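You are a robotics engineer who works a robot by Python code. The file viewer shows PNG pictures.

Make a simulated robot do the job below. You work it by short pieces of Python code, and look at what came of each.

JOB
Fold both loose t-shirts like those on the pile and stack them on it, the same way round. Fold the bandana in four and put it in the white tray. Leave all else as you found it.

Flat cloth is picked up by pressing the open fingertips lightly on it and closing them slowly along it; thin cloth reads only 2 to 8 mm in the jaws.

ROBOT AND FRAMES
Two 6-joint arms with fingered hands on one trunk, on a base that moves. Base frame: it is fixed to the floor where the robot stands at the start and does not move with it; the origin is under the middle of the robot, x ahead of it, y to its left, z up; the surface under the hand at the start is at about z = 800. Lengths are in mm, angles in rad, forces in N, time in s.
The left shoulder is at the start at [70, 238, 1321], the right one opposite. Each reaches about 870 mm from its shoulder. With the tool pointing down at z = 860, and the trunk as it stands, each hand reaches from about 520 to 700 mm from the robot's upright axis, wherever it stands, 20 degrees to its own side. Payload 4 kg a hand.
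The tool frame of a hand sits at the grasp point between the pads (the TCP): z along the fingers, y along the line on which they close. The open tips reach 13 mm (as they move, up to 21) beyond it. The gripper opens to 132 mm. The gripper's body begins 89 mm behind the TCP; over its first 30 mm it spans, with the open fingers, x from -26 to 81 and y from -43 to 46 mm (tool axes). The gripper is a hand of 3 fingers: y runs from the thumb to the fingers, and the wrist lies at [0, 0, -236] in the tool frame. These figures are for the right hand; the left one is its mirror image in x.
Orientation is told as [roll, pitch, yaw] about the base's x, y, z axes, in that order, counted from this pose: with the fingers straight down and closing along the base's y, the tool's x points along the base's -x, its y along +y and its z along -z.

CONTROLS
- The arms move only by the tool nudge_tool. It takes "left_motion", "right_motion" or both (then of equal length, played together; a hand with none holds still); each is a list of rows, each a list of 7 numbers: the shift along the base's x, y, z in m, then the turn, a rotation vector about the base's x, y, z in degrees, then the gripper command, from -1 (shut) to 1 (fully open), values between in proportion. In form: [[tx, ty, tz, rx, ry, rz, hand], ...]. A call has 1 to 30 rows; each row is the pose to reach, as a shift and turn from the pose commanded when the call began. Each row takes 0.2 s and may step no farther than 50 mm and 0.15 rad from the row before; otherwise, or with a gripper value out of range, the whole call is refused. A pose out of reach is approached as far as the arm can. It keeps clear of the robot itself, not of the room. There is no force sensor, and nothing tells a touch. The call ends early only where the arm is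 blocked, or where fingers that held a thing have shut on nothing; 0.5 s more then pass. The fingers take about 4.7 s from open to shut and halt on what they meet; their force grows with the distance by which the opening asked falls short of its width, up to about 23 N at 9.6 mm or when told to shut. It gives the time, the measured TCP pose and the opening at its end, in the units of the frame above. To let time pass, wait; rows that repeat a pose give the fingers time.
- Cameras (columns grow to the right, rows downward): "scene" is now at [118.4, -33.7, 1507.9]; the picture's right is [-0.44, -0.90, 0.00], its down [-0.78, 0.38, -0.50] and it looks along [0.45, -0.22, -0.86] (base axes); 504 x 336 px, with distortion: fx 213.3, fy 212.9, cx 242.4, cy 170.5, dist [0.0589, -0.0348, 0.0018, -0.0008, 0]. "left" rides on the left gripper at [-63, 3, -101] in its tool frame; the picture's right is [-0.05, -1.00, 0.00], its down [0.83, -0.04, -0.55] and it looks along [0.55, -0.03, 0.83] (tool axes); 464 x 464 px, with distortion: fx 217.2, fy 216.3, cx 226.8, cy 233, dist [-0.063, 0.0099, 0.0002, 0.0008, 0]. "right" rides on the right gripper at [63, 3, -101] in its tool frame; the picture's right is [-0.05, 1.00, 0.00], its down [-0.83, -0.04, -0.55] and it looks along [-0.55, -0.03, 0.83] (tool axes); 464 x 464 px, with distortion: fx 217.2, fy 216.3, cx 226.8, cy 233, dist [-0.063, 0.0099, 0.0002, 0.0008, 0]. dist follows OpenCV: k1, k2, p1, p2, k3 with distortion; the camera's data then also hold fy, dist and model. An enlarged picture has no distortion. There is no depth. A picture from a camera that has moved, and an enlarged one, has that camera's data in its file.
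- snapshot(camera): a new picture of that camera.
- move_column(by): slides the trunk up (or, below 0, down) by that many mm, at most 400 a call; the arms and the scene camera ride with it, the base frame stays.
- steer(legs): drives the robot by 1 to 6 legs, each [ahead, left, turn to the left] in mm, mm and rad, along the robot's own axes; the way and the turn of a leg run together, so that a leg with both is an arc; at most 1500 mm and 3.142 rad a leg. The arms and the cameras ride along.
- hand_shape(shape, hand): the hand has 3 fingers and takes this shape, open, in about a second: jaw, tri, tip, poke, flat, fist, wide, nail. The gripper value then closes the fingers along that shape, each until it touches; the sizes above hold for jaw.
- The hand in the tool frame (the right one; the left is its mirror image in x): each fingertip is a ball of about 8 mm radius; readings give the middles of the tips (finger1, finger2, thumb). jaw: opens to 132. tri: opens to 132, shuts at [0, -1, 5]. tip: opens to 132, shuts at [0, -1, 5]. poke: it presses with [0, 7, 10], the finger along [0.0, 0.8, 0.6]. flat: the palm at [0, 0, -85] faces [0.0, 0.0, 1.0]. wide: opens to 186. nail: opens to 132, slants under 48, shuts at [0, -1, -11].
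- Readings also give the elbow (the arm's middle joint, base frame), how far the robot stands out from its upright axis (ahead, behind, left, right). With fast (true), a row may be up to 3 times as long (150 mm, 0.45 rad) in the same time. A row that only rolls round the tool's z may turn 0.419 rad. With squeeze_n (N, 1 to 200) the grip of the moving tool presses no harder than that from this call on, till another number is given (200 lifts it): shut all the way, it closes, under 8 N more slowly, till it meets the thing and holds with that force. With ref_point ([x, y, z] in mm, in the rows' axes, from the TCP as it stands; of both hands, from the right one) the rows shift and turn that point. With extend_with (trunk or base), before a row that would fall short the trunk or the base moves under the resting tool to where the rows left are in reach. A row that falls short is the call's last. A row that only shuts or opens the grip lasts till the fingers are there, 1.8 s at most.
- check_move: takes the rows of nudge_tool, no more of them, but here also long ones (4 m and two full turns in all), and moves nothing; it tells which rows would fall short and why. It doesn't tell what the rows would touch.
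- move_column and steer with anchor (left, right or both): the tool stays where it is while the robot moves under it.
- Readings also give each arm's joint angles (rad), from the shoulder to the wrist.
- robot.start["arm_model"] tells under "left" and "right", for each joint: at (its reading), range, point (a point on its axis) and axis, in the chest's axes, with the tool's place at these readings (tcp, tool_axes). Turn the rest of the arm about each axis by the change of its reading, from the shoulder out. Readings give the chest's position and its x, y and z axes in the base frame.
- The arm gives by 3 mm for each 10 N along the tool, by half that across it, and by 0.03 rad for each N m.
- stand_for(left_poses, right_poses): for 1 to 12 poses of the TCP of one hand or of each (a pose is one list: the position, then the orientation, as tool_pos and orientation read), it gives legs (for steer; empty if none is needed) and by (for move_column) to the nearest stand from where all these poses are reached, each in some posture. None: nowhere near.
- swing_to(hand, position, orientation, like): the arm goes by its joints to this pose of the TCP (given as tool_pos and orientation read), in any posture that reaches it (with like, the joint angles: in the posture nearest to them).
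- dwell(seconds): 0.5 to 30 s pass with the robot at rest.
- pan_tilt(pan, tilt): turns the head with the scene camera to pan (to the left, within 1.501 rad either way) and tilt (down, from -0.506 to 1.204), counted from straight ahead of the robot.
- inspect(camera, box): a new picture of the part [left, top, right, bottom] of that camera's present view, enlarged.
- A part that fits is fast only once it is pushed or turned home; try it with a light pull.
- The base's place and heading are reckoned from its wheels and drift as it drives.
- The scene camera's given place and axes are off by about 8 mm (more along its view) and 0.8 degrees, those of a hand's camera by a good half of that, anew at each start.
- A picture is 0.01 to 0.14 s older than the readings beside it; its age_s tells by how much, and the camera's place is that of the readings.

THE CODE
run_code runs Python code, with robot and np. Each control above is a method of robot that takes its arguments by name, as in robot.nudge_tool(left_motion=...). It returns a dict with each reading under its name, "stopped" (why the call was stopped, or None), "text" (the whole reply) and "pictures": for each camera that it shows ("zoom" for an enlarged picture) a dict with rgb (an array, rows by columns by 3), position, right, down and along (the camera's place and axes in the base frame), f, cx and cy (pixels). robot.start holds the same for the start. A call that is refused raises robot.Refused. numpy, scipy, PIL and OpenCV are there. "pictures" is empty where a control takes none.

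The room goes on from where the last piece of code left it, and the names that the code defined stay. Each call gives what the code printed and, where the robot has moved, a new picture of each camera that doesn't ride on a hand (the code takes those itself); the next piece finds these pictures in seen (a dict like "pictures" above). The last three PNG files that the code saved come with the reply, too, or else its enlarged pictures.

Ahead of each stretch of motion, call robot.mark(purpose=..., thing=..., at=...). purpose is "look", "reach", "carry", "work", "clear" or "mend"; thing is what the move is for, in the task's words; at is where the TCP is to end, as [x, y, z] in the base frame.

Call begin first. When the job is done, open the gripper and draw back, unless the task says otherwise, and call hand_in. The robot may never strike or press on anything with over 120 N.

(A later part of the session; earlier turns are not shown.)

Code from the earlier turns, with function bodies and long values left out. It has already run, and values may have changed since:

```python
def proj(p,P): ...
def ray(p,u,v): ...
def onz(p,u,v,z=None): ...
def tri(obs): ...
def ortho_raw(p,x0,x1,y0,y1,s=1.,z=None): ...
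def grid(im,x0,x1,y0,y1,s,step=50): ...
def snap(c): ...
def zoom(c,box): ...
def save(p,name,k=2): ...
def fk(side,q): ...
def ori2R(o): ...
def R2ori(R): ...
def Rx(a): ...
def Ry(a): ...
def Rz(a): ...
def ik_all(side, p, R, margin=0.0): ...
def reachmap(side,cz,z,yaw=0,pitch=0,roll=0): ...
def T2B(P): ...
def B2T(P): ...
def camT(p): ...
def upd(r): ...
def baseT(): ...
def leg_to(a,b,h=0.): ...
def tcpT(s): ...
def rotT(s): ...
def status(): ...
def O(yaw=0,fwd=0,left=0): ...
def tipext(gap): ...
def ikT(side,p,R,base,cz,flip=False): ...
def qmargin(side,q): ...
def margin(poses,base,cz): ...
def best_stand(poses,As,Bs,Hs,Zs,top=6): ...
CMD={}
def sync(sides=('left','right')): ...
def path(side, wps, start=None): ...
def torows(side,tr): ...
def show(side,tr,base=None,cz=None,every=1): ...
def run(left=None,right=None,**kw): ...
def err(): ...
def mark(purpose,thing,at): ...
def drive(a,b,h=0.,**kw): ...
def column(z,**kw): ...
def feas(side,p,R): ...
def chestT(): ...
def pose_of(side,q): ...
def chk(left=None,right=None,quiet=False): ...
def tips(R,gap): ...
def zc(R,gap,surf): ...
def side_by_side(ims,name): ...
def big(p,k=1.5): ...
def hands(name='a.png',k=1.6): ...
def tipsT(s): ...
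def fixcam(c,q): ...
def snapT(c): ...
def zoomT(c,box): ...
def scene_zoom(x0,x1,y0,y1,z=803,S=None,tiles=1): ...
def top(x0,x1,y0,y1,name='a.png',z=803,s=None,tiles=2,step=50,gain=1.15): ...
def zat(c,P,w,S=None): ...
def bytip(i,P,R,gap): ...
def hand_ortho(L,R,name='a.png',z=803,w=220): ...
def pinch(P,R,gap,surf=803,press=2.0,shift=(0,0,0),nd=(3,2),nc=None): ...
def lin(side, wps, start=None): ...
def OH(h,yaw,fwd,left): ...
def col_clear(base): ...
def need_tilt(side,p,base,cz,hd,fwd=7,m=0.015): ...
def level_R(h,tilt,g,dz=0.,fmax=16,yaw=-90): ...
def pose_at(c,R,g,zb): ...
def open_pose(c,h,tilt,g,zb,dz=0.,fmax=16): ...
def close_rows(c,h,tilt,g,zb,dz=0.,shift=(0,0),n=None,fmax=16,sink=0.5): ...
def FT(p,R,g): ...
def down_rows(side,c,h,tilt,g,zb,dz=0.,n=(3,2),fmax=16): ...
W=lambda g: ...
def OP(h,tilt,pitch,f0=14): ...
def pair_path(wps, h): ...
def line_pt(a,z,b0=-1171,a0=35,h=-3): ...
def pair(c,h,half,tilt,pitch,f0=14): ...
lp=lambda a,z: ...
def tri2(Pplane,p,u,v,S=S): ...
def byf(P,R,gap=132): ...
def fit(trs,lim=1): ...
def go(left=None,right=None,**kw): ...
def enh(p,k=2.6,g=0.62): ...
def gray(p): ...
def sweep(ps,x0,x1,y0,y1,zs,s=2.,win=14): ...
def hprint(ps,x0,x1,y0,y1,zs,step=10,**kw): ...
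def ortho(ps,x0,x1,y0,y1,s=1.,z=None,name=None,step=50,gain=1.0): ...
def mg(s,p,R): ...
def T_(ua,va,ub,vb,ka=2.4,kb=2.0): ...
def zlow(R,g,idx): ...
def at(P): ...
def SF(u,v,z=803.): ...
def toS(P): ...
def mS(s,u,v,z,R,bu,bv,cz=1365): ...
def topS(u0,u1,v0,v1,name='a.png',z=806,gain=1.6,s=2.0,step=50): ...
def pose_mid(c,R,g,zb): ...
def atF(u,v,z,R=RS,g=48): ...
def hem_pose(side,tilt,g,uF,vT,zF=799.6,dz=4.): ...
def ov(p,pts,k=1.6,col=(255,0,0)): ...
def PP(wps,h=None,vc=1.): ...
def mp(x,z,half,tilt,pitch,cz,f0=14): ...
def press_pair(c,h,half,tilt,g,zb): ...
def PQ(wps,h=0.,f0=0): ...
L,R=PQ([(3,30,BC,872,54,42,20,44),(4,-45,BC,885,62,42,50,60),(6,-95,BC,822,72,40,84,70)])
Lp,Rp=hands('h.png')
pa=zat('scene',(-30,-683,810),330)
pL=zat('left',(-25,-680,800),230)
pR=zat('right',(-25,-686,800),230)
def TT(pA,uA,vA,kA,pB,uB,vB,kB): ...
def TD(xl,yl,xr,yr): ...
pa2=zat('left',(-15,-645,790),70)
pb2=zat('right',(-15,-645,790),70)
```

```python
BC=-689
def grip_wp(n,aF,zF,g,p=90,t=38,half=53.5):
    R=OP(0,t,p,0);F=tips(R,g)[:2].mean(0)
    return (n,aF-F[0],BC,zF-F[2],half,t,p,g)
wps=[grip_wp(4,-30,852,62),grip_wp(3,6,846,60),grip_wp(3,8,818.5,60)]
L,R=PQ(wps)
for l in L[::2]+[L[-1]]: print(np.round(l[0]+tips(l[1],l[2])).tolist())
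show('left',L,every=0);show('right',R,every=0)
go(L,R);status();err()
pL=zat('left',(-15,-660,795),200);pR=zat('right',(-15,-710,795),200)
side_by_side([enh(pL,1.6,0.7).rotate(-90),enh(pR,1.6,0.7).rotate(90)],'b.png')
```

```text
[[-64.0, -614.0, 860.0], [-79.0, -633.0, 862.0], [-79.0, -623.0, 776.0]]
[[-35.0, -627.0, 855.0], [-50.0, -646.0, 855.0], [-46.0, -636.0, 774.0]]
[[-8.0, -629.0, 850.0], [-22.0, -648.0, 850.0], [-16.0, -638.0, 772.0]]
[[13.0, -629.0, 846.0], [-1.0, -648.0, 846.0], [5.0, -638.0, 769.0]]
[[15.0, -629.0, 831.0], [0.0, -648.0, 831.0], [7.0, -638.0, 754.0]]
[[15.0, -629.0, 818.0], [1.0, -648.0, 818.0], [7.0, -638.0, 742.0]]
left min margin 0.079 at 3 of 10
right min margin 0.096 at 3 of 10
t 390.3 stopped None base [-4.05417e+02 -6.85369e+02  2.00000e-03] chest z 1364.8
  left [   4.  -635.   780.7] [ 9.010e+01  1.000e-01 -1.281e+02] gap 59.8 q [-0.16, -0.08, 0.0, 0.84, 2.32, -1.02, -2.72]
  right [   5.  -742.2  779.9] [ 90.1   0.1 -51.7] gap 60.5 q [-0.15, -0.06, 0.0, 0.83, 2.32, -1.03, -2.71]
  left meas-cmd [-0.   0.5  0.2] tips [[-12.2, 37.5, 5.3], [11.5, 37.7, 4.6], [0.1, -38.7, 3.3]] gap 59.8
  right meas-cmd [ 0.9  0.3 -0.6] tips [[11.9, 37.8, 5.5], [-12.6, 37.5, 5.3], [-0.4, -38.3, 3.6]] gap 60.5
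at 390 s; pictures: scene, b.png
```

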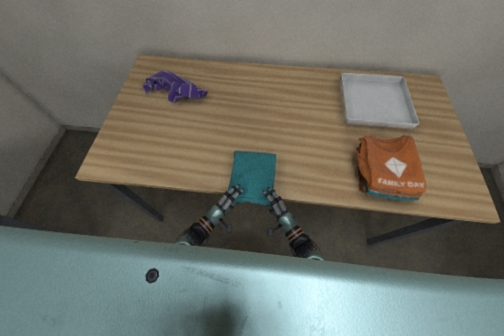

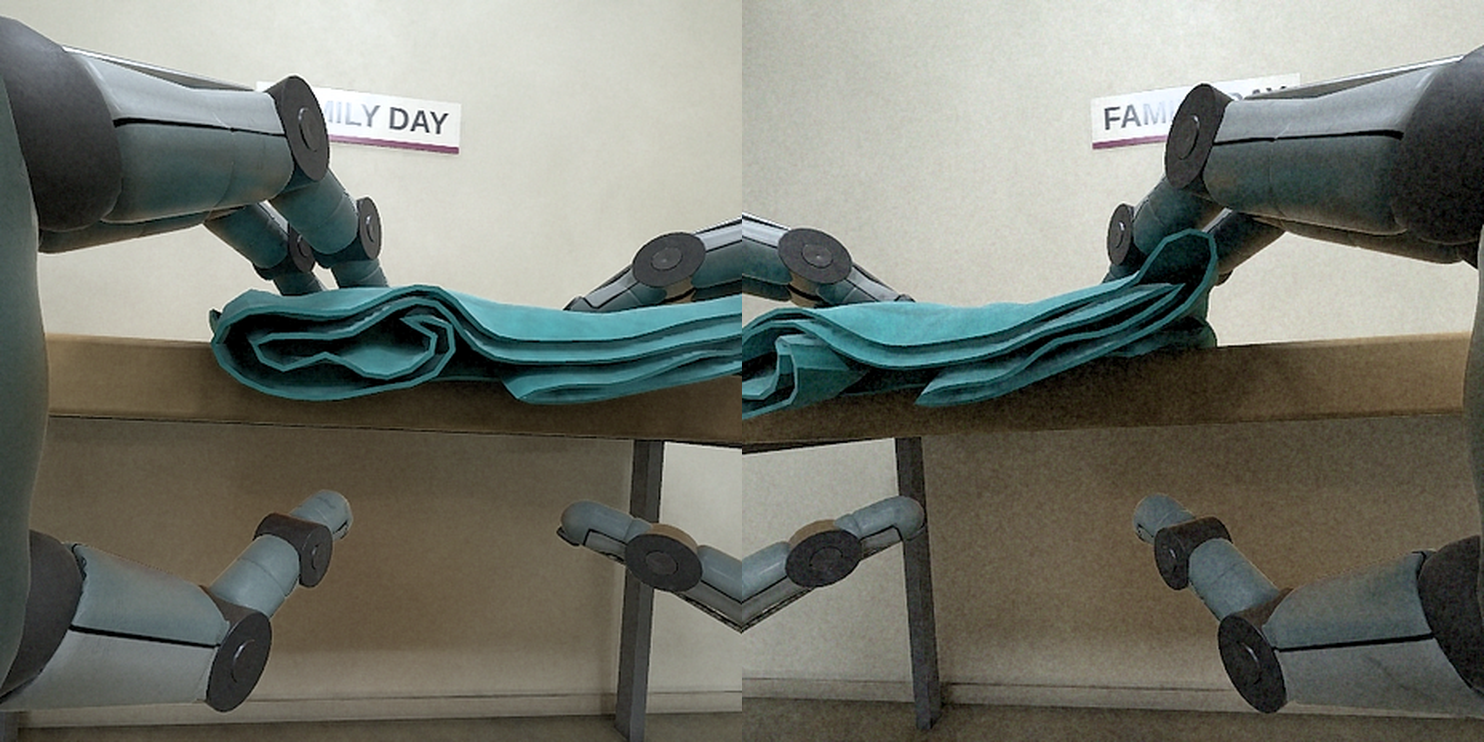

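```python
L,R=PQ([grip_wp(1,8,815.5,60)]);go(L,R);err()
L,R=PQ([grip_wp(4,-14,815.5,60)]);go(L,R);err()
pL=zat('left',(-25,-660,785),200);pR=zat('right',(-25,-710,785),200)
side_by_side([enh(pL,1.6,0.6).rotate(-90),enh(pR,1.6,0.6).rotate(90)],'b.png')
ps=top(-100,220,-800,-560,'a.png',z=815,gain=1.6)
```

```text
left meas-cmd [0.5 0.1 0.5] tips [[-12.2, 37.5, 5.3], [11.5, 37.7, 4.6], [0.1, -38.7, 3.3]] gap 59.8
  right meas-cmd [0.7 0.2 0. ] tips [[12.0, 39.1, 5.2], [-12.2, 39.0, 4.8], [-0.4, -38.3, 3.6]] gap 61.2
  left meas-cmd [-0.5  0.2  0.2] tips [[-12.2, 37.5, 5.3], [11.5, 37.7, 4.6], [0.1, -38.7, 3.3]] gap 60.1
  right meas-cmd [-0.   0.7 -0.1] tips [[12.0, 36.2, 5.1], [-11.7, 37.9, 5.6], [-0.4, -38.3, 3.6]] gap 60.1
at 394 s; pictures: scene, b.png, a.png
```

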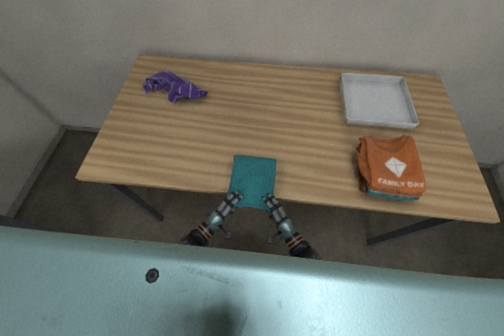

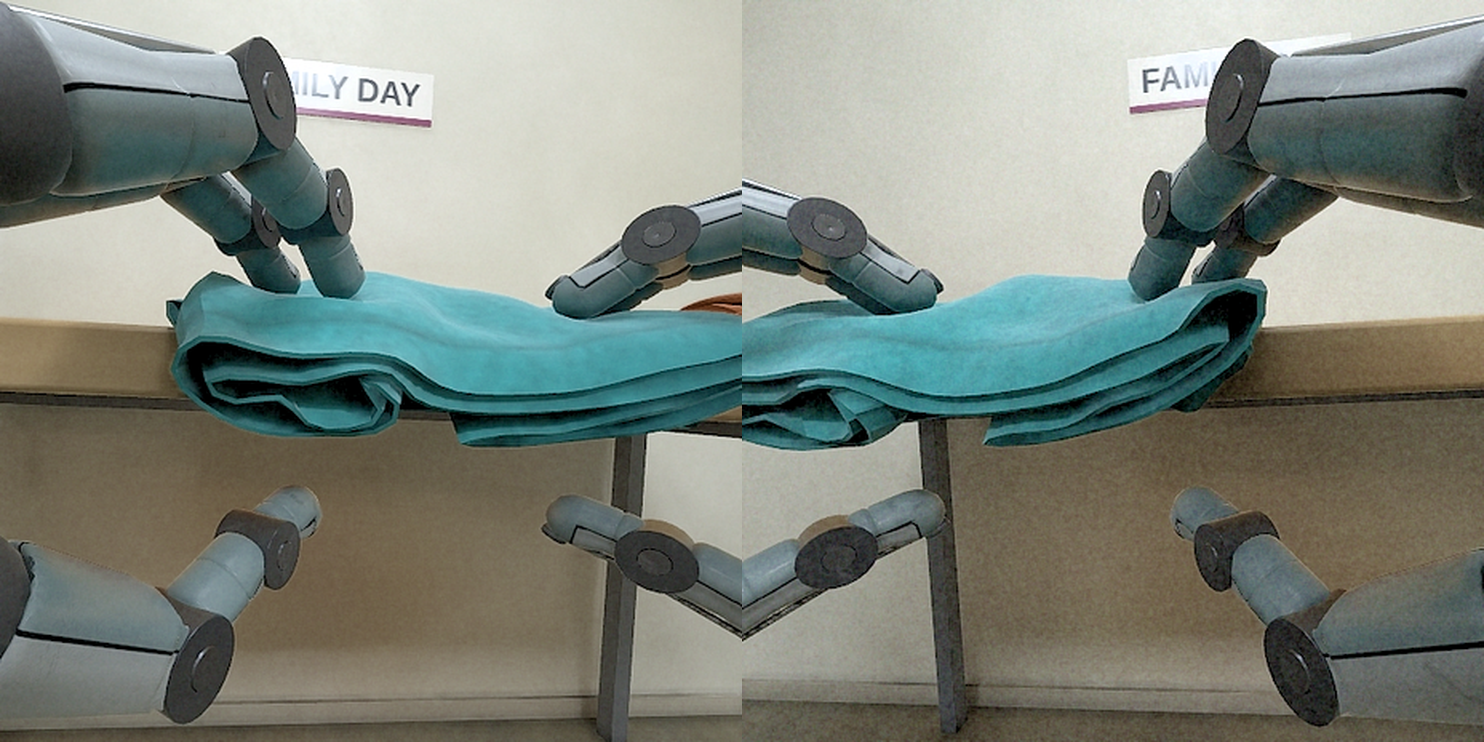

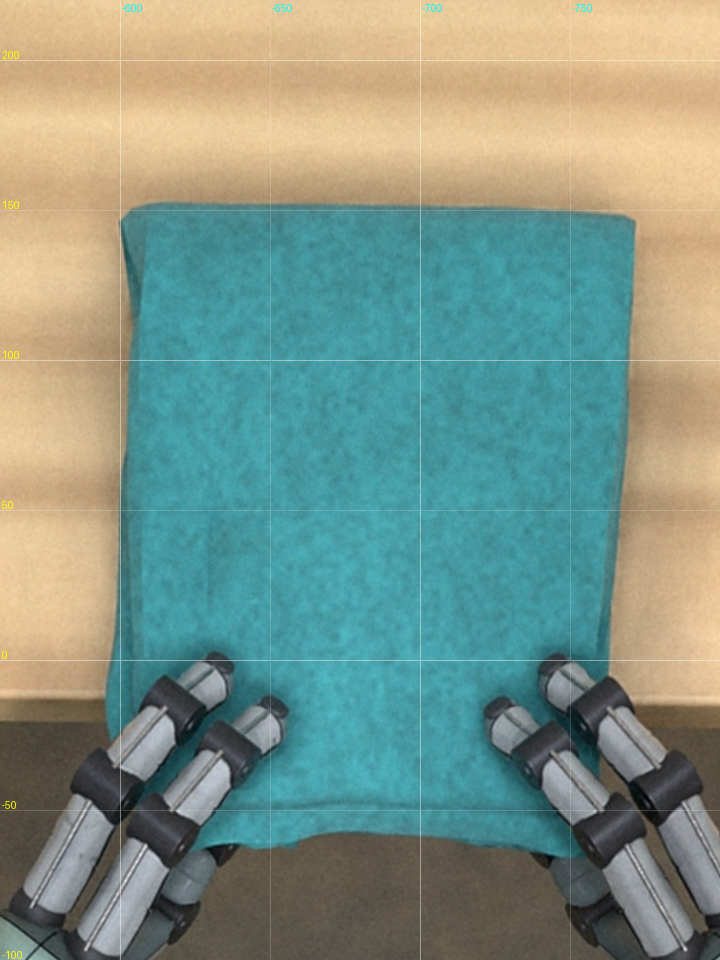

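```python
w=grip_wp(10,-14.5,818,10)
L,R=PQ([w]);
L+=lin('left',[(2,L[-1][0]+[0,0,1],None,0),(1,None,None,0)],L[-1]);R+=lin('right',[(2,R[-1][0]+[0,0,1],None,0),(1,None,None,0)],R[-1])
go(L,R);status();err()
pL=zat('left',(-25,-650,805),170);pR=zat('right',(-25,-725,805),170)
side_by_side([enh(pL,1.6,0.6).rotate(-90),enh(pR,1.6,0.6).rotate(90)],'b.png')
```

```text
t 397.4 stopped None base [-4.05514e+02 -6.85392e+02  2.00000e-03] chest z 1364.6
  left [ -19.  -635.4  801.5] [  89.2    0.  -128.2] gap 19.1 q [-0.31, -0.09, 0.0, 1.09, 2.24, -0.95, -2.63]
  right [ -18.9 -742.4  800.8] [ 89.1  -0.  -51.7] gap 17.6 q [-0.31, -0.07, 0.0, 1.08, 2.25, -0.96, -2.62]
  left meas-cmd [-0.6  0.1 -4.5] tips [[-11.8, 3.6, 0.1], [12.1, 10.3, 2.6], [-0.1, -23.4, 4.4]] gap 19.1
  right meas-cmd [-0.5  0.1 -5.2] tips [[12.1, 4.0, 1.4], [-11.2, 11.3, 2.5], [0.3, -23.6, 4.6]] gap 17.6
at 397 s; pictures: scene, b.png
```

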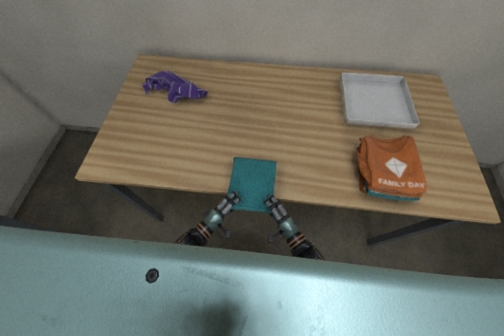

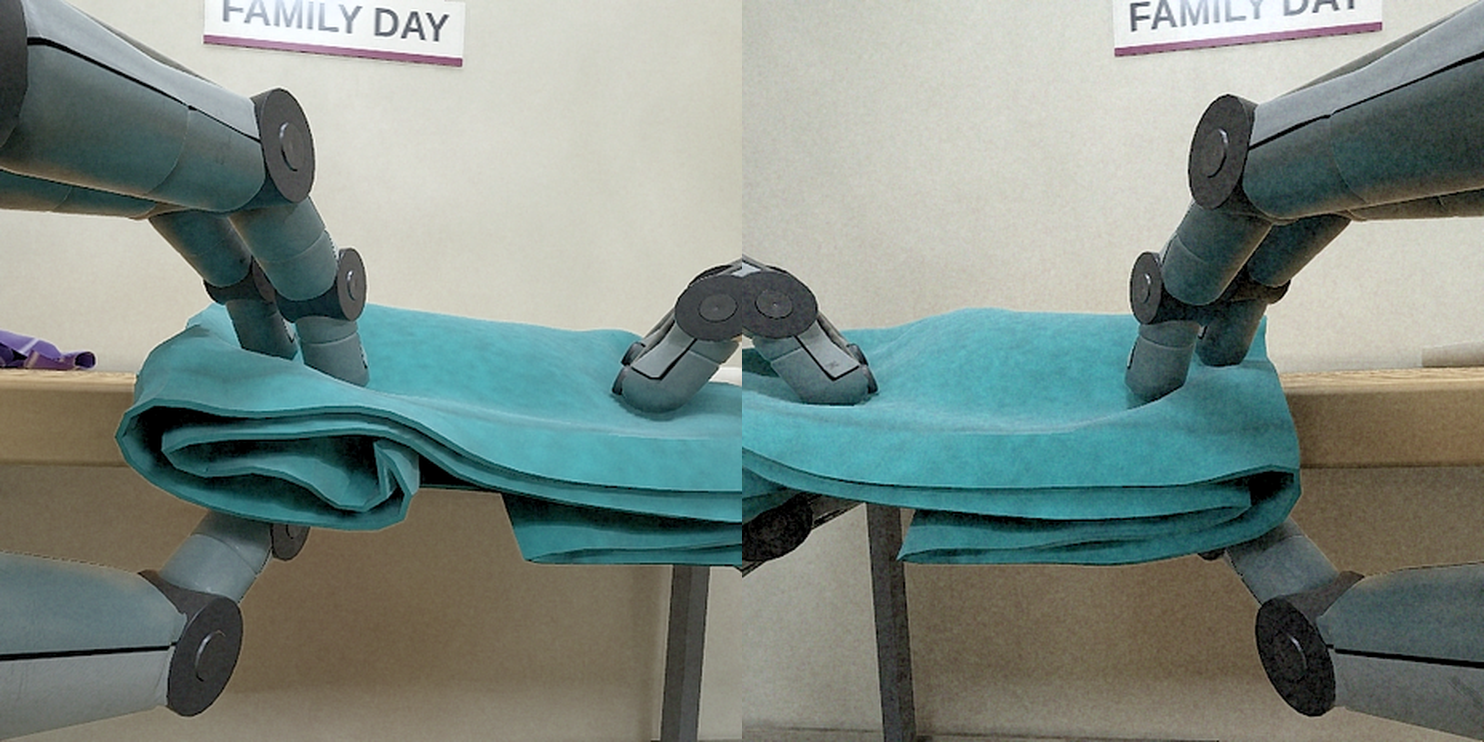

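```python
mark('mend','folded teal t-shirt: free the thumbs from the table edge',CMD['right'][0]+[-9,0,0])
L=lin('left',[(3,CMD['left'][0]+[-9,0,-5],None,0),(3,CMD['left'][0]+[-10,0,-1],None,0)]);R=lin('right',[(3,CMD['right'][0]+[-9,0,-5],None,0),(3,CMD['right'][0]+[-10,0,-1],None,0)])
go(L,R);status();err()
pL=zat('left',(-30,-650,805),170);pR=zat('right',(-30,-725,805),170)
side_by_side([enh(pL,1.6,0.6).rotate(-90),enh(pR,1.6,0.6).rotate(90)],'b.png')
```

```text
t 399.7 stopped None base [-4.05417e+02 -6.85369e+02  2.00000e-03] chest z 1364.8
  left [ -29.  -635.5  805.5] [  90.2    0.3 -128.2] gap 12.2 q [-0.33, -0.09, 0.0, 1.09, 2.26, -0.97, -2.64]
  right [ -28.7 -742.   804.7] [ 90.   -0.2 -51.9] gap 12.2 q [-0.33, -0.07, 0.0, 1.09, 2.26, -0.97, -2.64]
  left meas-cmd [-0.5 -0.   0.5] tips [[-12.0, 7.3, 2.0], [12.5, 9.0, 1.4], [-0.1, -10.4, 2.1]] gap 12.2
  right meas-cmd [-0.3  0.5 -0.3] tips [[12.6, 7.2, 2.3], [-12.2, 10.1, 3.7], [0.7, -10.7, 3.0]] gap 12.2
at 400 s; pictures: scene, b.png
```

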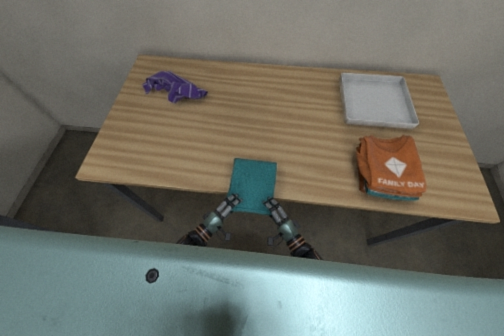

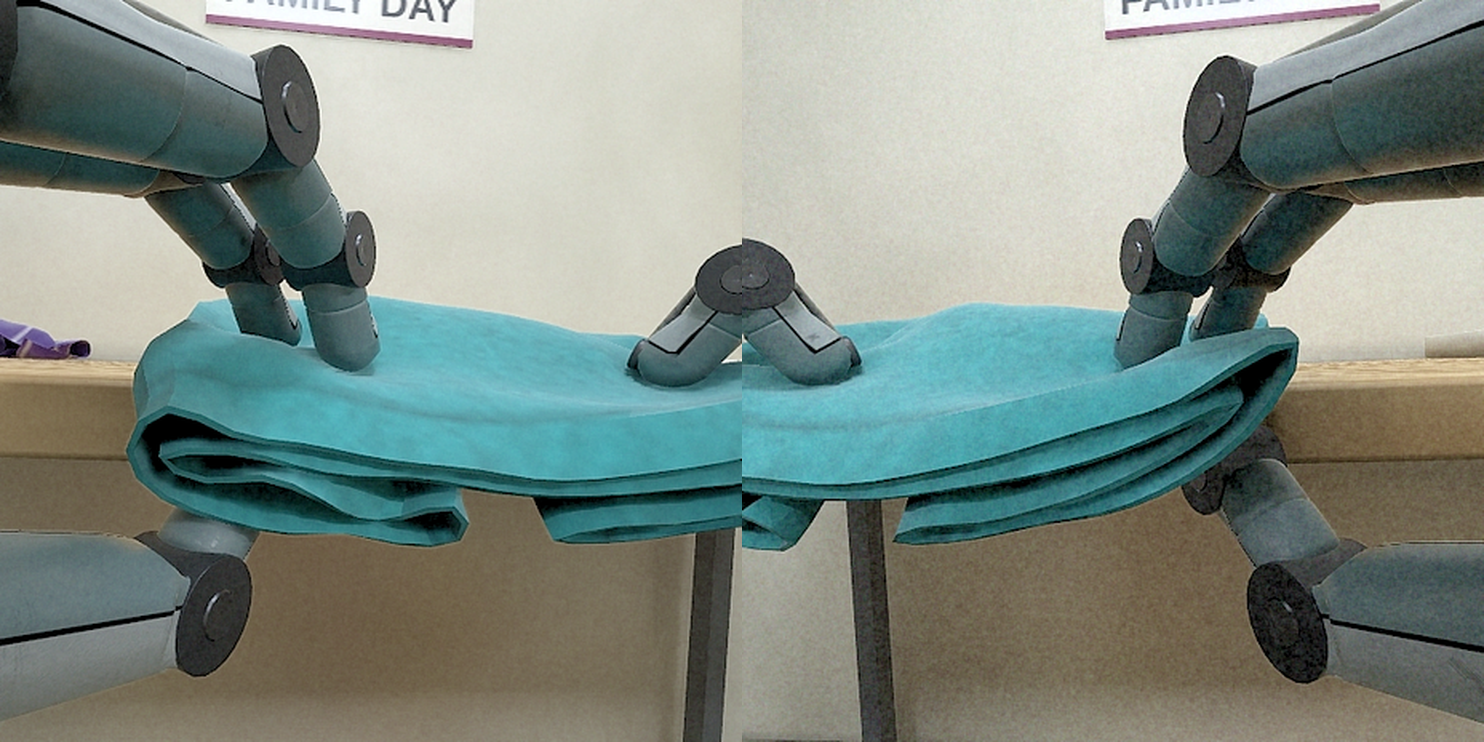

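```python
mark('carry','folded teal t-shirt to the pile',(197,-1225,915))
L,R=PQ([(3,-29,BC,850,53.5,39,80,0),(4,-8,BC,920,53.5,42,55,0),(4,25,BC,985,53.5,46,25,0),(3,35,BC,1015,53.5,48,2,0)])
show('left',L,every=0);show('right',R,every=0)
go(L,R);status()
Lp,Rp=hands('h.png')
pa=zat('scene',(35,-685,930),380);enh(pa,2.4,0.9).save('a.png')
```

```text
left min margin 0.027 at 6 of 14
right min margin 0.064 at 6 of 14
t 403.1 stopped None base [-4.05417e+02 -6.85369e+02  2.00000e-03] chest z 1364.8
  left [  35.2 -635.6 1015.5] [  3.4 -48.1 -92.3] gap 8.6 q [0.13, -0.05, 0.0, 1.93, 0.84, -1.88, 0.34]
  right [  35.1 -742.7 1014.8] [  2.8  48.  -88.1] gap 11.5 q [0.13, -0.02, 0.0, 1.93, 0.87, -1.87, 0.35]
at 404 s; pictures: scene, h.png, a.png
```

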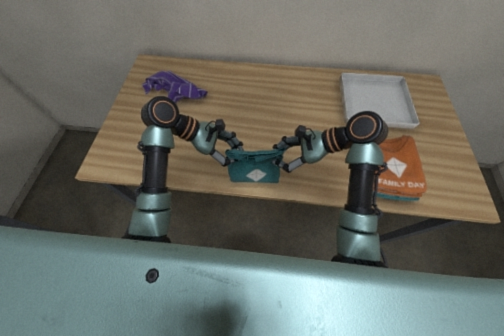

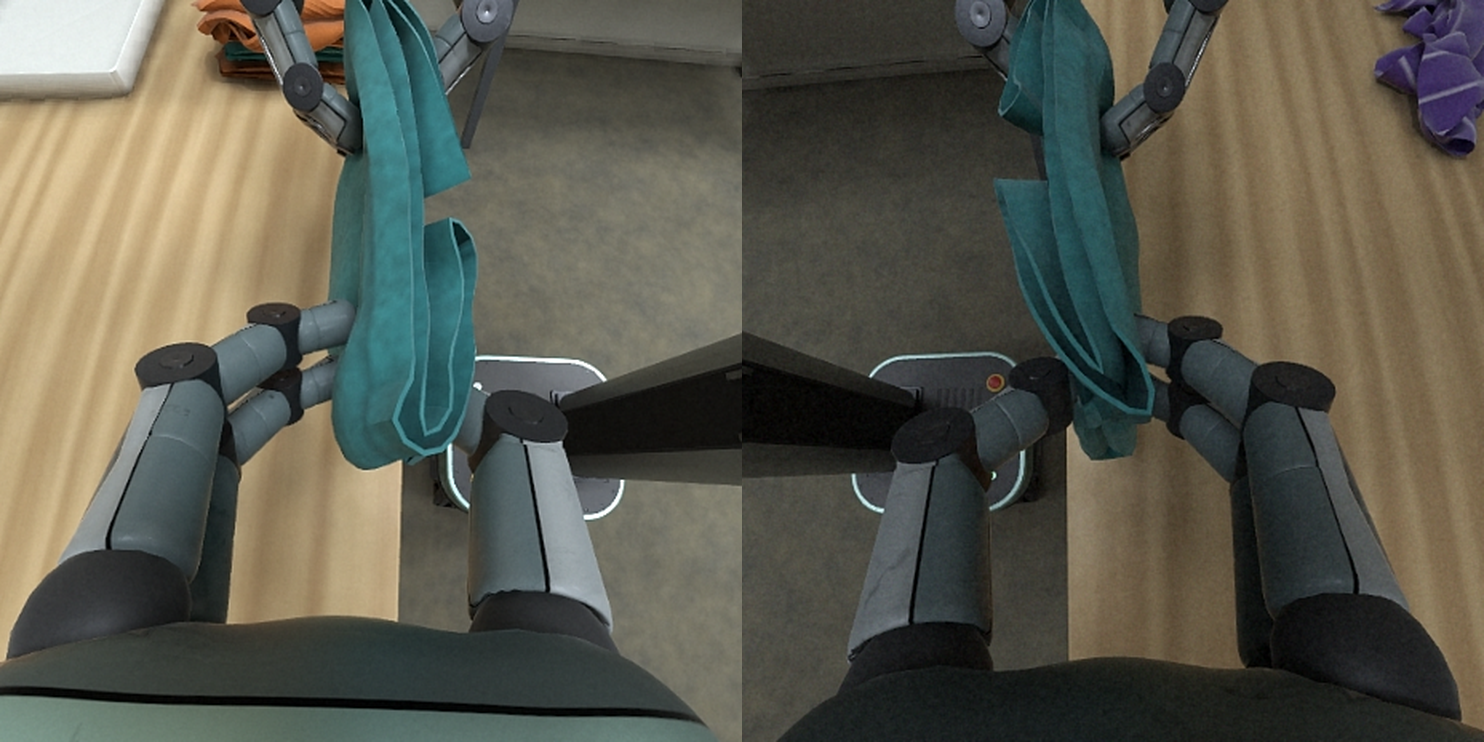

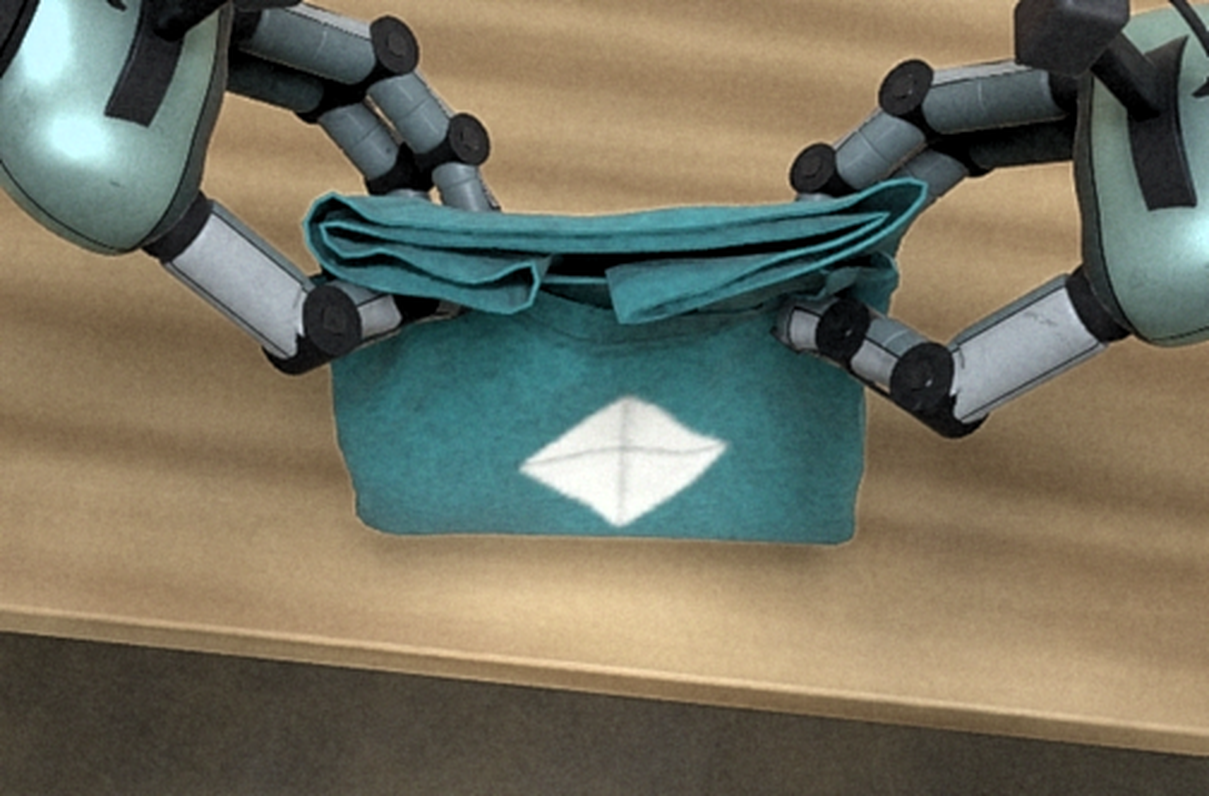

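```python
for cz in (1420,1450,1480):
  for ba in (-260,-300):
    print(cz,ba,[(a,z,pi,[mp(a-ba,z,53.5,t,pi,cz,0) for t in (45,52)]) for a,z,pi in ((50,1095,0),(60,1060,-10),(130,1000,-20),(195,925,-30),(195,925,-40),(260,925,-15))])
pa=zat('scene',(140,-1171,870),420);enh(pa,2.2,0.9).save('a.png')
pb=zat('left',(140,-1120,860),330);enh(pb,1.8,0.9).rotate(-90).save('b.png')
```

```text
1420 -260 [(50, 1095, 0, [-0.07, 0.1]), (60, 1060, -10, [-0.07, 0.08]), (130, 1000, -20, [0.02, 0.11]), (195, 925, -30, [0.14, 0.17]), (195, 925, -40, [0.14, 0.17]), (260, 925, -15, [0.14, 0.17])]
1420 -300 [(50, 1095, 0, [-0.05, 0.11]), (60, 1060, -10, [-0.05, 0.08]), (130, 1000, -20, [0.05, 0.13]), (195, 925, -30, [0.14, 0.17]), (195, 925, -40, [-1.0, -1.0]), (260, 925, -15, [0.07, -0.08])]
1450 -260 [(50, 1095, 0, [0.01, 0.14]), (60, 1060, -10, [0.01, 0.14]), (130, 1000, -20, [0.08, 0.16]), (195, 925, -30, [0.14, 0.17]), (195, 925, -40, [0.02, 0.03]), (260, 925, -15, [0.14, 0.16])]
1450 -300 [(50, 1095, 0, [0.03, 0.17]), (60, 1060, -10, [0.02, 0.14]), (130, 1000, -20, [0.11, 0.17]), (195, 925, -30, [-0.04, -1.0]), (195, 925, -40, [-1.0, -1.0]), (260, 925, -15, [-1.0, -1.0])]
1480 -260 [(50, 1095, 0, [0.05, 0.18]), (60, 1060, -10, [0.08, 0.18]), (130, 1000, -20, [0.12, 0.17]), (195, 925, -30, [0.14, 0.1]), (195, 925, -40, [-1.0, -1.0]), (260, 925, -15, [0.05, -1.0])]
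1480 -300 [(50, 1095, 0, [0.07, 0.18]), (60, 1060, -10, [0.09, 0.18]), (130, 1000, -20, [0.13, 0.17]), (195, 925, -30, [-1.0, -1.0]), (195, 925, -40, [-1.0, -1.0]), (260, 925, -15, [-1.0, -1.0])]
at 404 s; pictures: a.png, b.png
```

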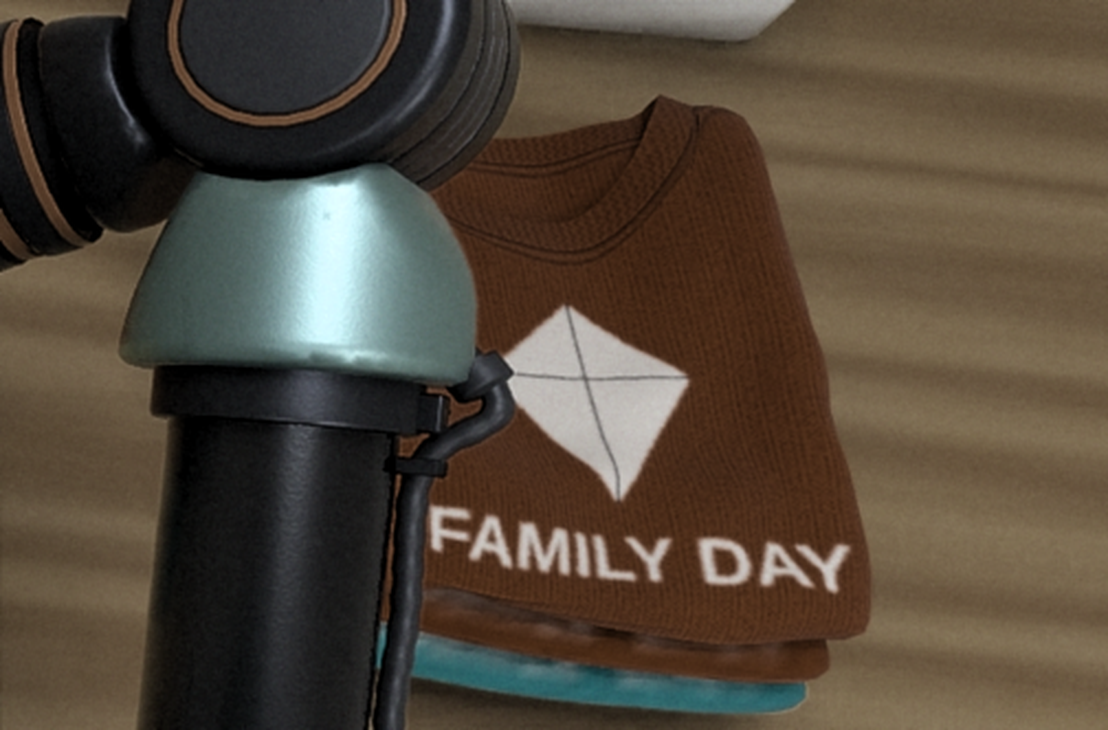

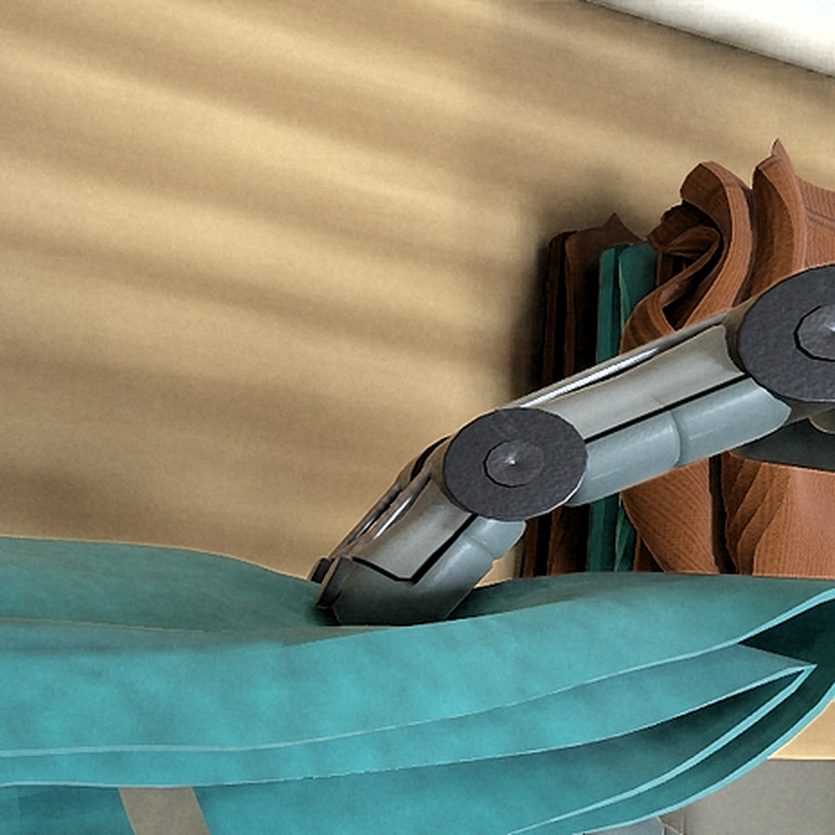

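```python
column(1458)
drive(-270,-1156,np.radians(-3));status()
ps=top(-40,330,-1330,-1010,'a.png',z=878,gain=1.25)
Lp,Rp=hands('h.png')
```

```text
t 408.5 stopped None base [-2.657640e+02 -1.159159e+03 -4.700000e-02] chest z 1457.7
  left [  175.9 -1133.9  1108.5] [  2.7 -47.8 -94.1] gap 8.6 q [0.13, -0.05, 0.0, 1.94, 0.84, -1.88, 0.34]
  right [  171.5 -1241.3  1107.4] [  2.9  48.1 -90.3] gap 11.5 q [0.13, -0.02, 0.0, 1.93, 0.87, -1.87, 0.35]
at 410 s; pictures: scene, a.png, h.png
```

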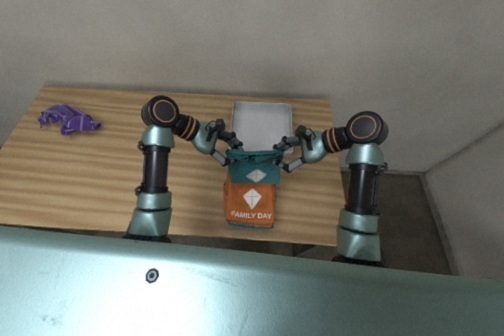

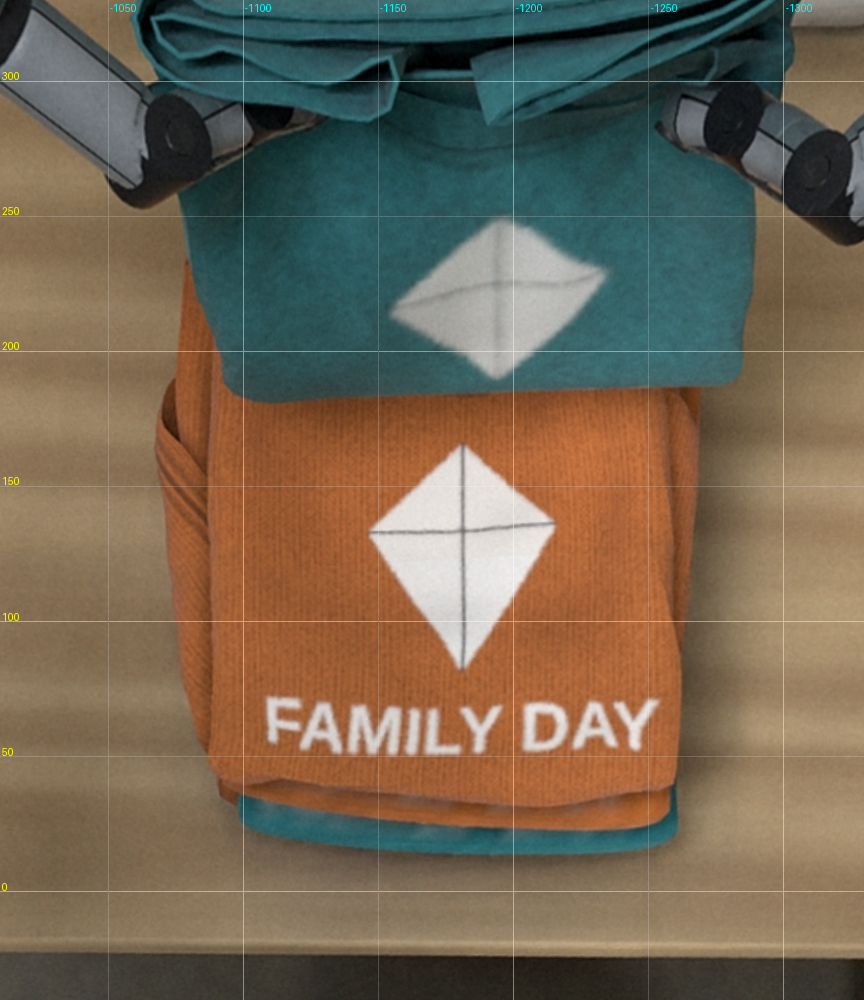

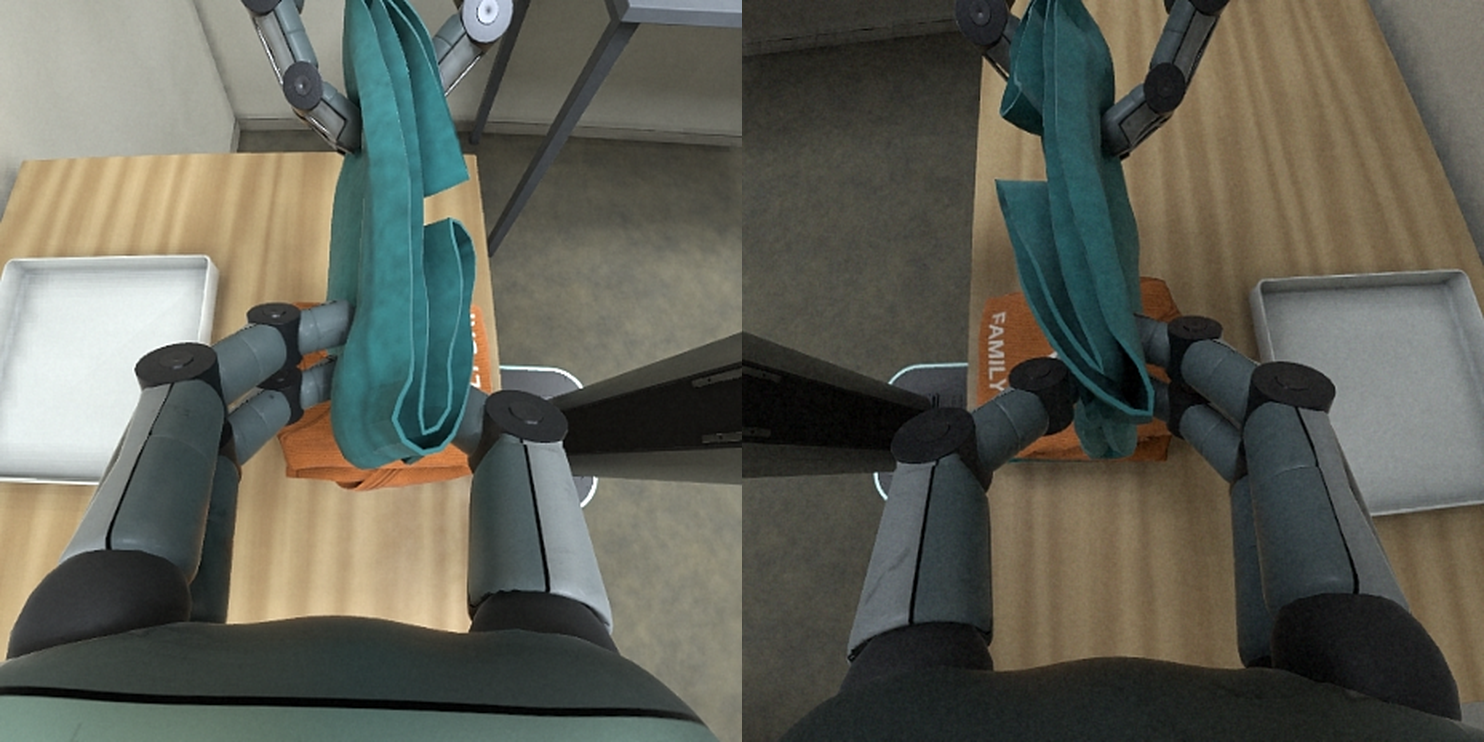

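```python
BC=-1176.5;HP=-2.
L,R=PQ([(4,100,BC-1,1104,53.5,51,-3,0),(3,62,BC,1084,53.5,53,-6,0)],HP)
show('left',L,every=0);show('right',R,every=0)
go(L,R);status()
ps=top(-40,330,-1330,-1010,'a.png',z=885,gain=1.25)
Lp,Rp=hands('h.png')
```

```text
left min margin 0.114 at 0 of 7
right min margin 0.109 at 3 of 7
t 411.3 stopped None base [-2.656660e+02 -1.159135e+03 -4.700000e-02] chest z 1457.8
  left [   62.4 -1120.3  1084.3] [-10.1 -52.4 -83.7] gap 8.6 q [-0.2, 0.04, 0.0, 2.14, 1.02, -1.83, 0.42]
  right [   58.8 -1227.   1084.5] [ -9.6  52.7 -99.6] gap 11.5 q [-0.18, 0.01, 0.0, 2.13, 0.99, -1.85, 0.39]
at 413 s; pictures: scene, a.png, h.png
```

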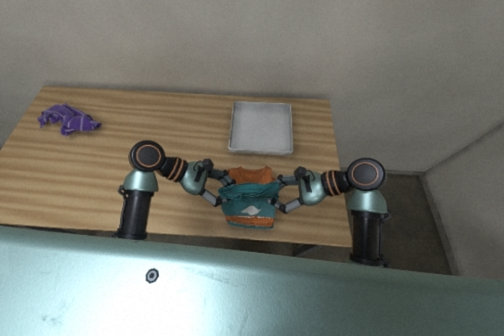

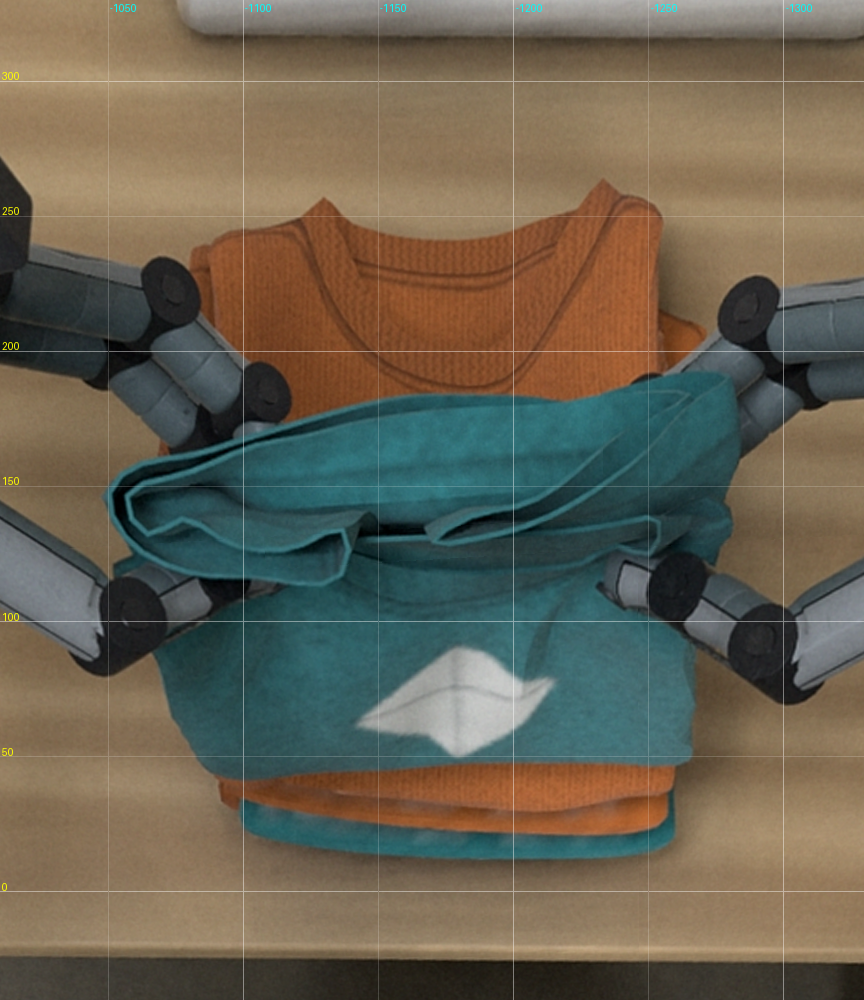

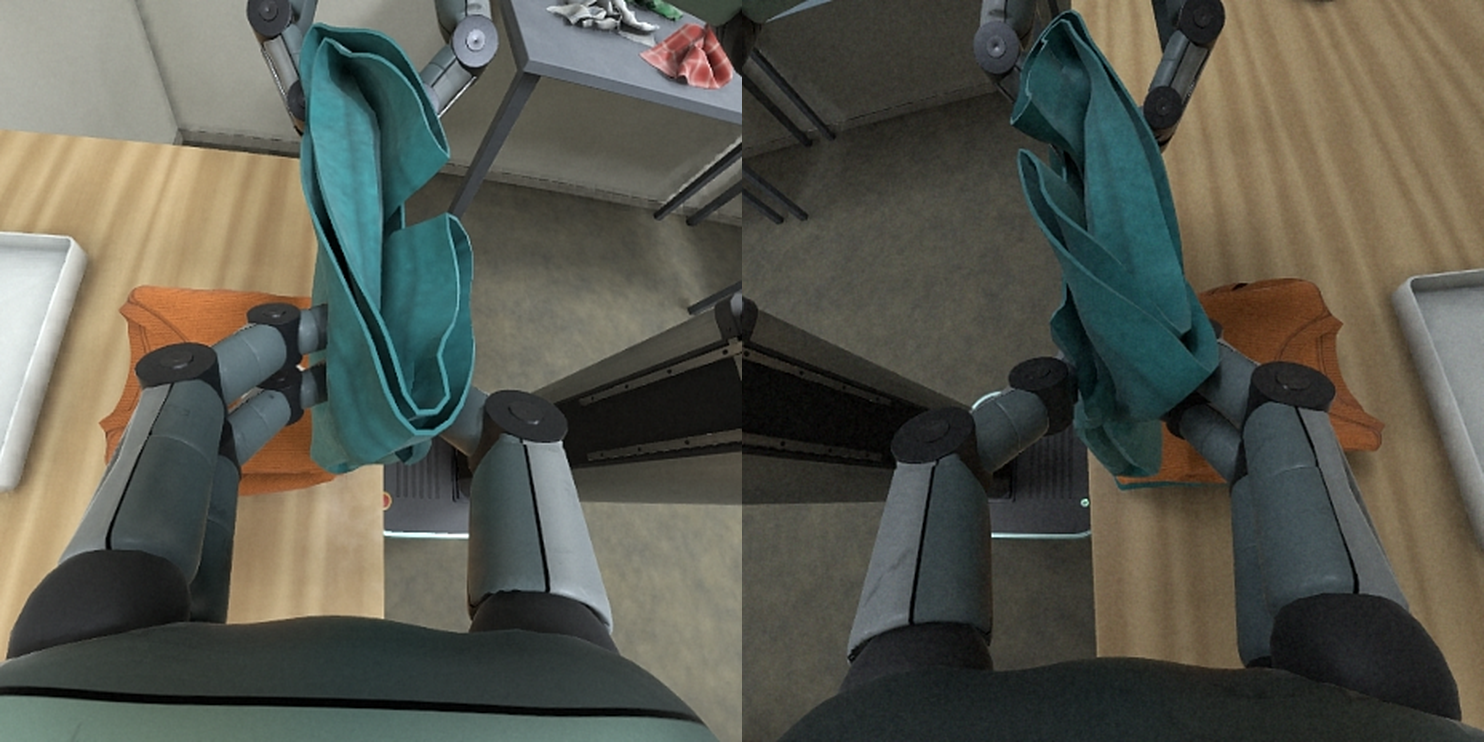

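```python
BC=-1177
L,R=PQ([(3,57,BC,1056,53.5,52,-9,0),(2,68,BC,1034,53.5,51,-12,0),(4,118,BC,990,53.5,48,-20,0)],-1.5)
show('left',L,every=0);show('right',R,every=0)
go(L,R);status()
ps=top(-40,330,-1330,-1010,'a.png',z=895,gain=1.25)
```

```text
left min margin 0.147 at 8 of 9
right min margin 0.133 at 7 of 9
t 415.9 stopped None base [-2.656660e+02 -1.159135e+03 -4.700000e-02] chest z 1457.8
  left [  118.5 -1121.1   990.6] [-29.  -44.3 -70.3] gap 8.6 q [0.06, -0.01, 0.0, 1.61, 0.88, -1.85, 0.35]
  right [  115.4 -1227.2   991. ] [ -28.3   44.2 -112.3] gap 11.5 q [0.07, -0.04, 0.0, 1.59, 0.84, -1.87, 0.33]
at 416 s; pictures: scene, a.png
```

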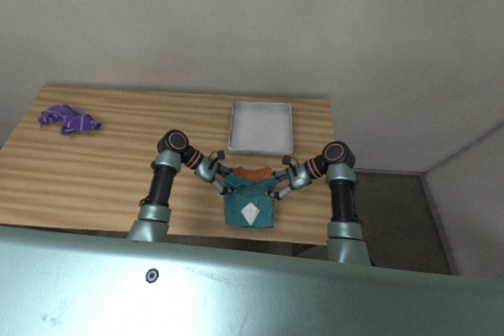

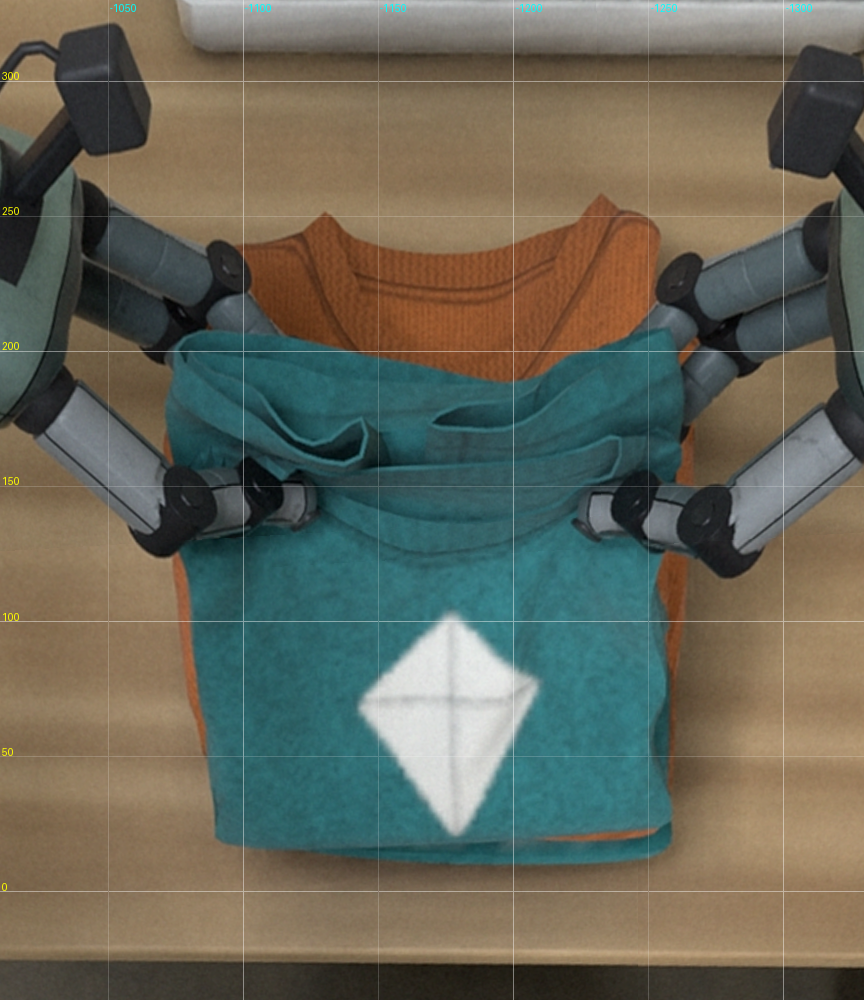

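```python
L,R=PQ([(3,160,BC,985,53.5,47,-26,0),(3,188,BC,962,53.5,46,-30,0)],-1)
show('left',L,every=0);show('right',R,every=0)
go(L,R);status()
ps=top(-40,330,-1330,-1010,'a.png',z=895,gain=1.25)
Lp,Rp=hands('h.png')
```

```text
left min margin 0.149 at 0 of 6
right min margin 0.120 at 2 of 6
t 418.0 stopped None base [-2.657640e+02 -1.159159e+03 -4.700000e-02] chest z 1457.8
  left [  188.3 -1120.9   962.2] [-39.6 -38.5 -63.5] gap 8.6 q [0.39, -0.01, 0.0, 1.07, 0.84, -1.82, 0.32]
  right [  186.3 -1227.4   962.4] [ -39.5   38.6 -118.2] gap 11.5 q [0.44, -0.05, 0.0, 1.0, 0.8, -1.83, 0.28]
at 419 s; pictures: scene, a.png, h.png
```

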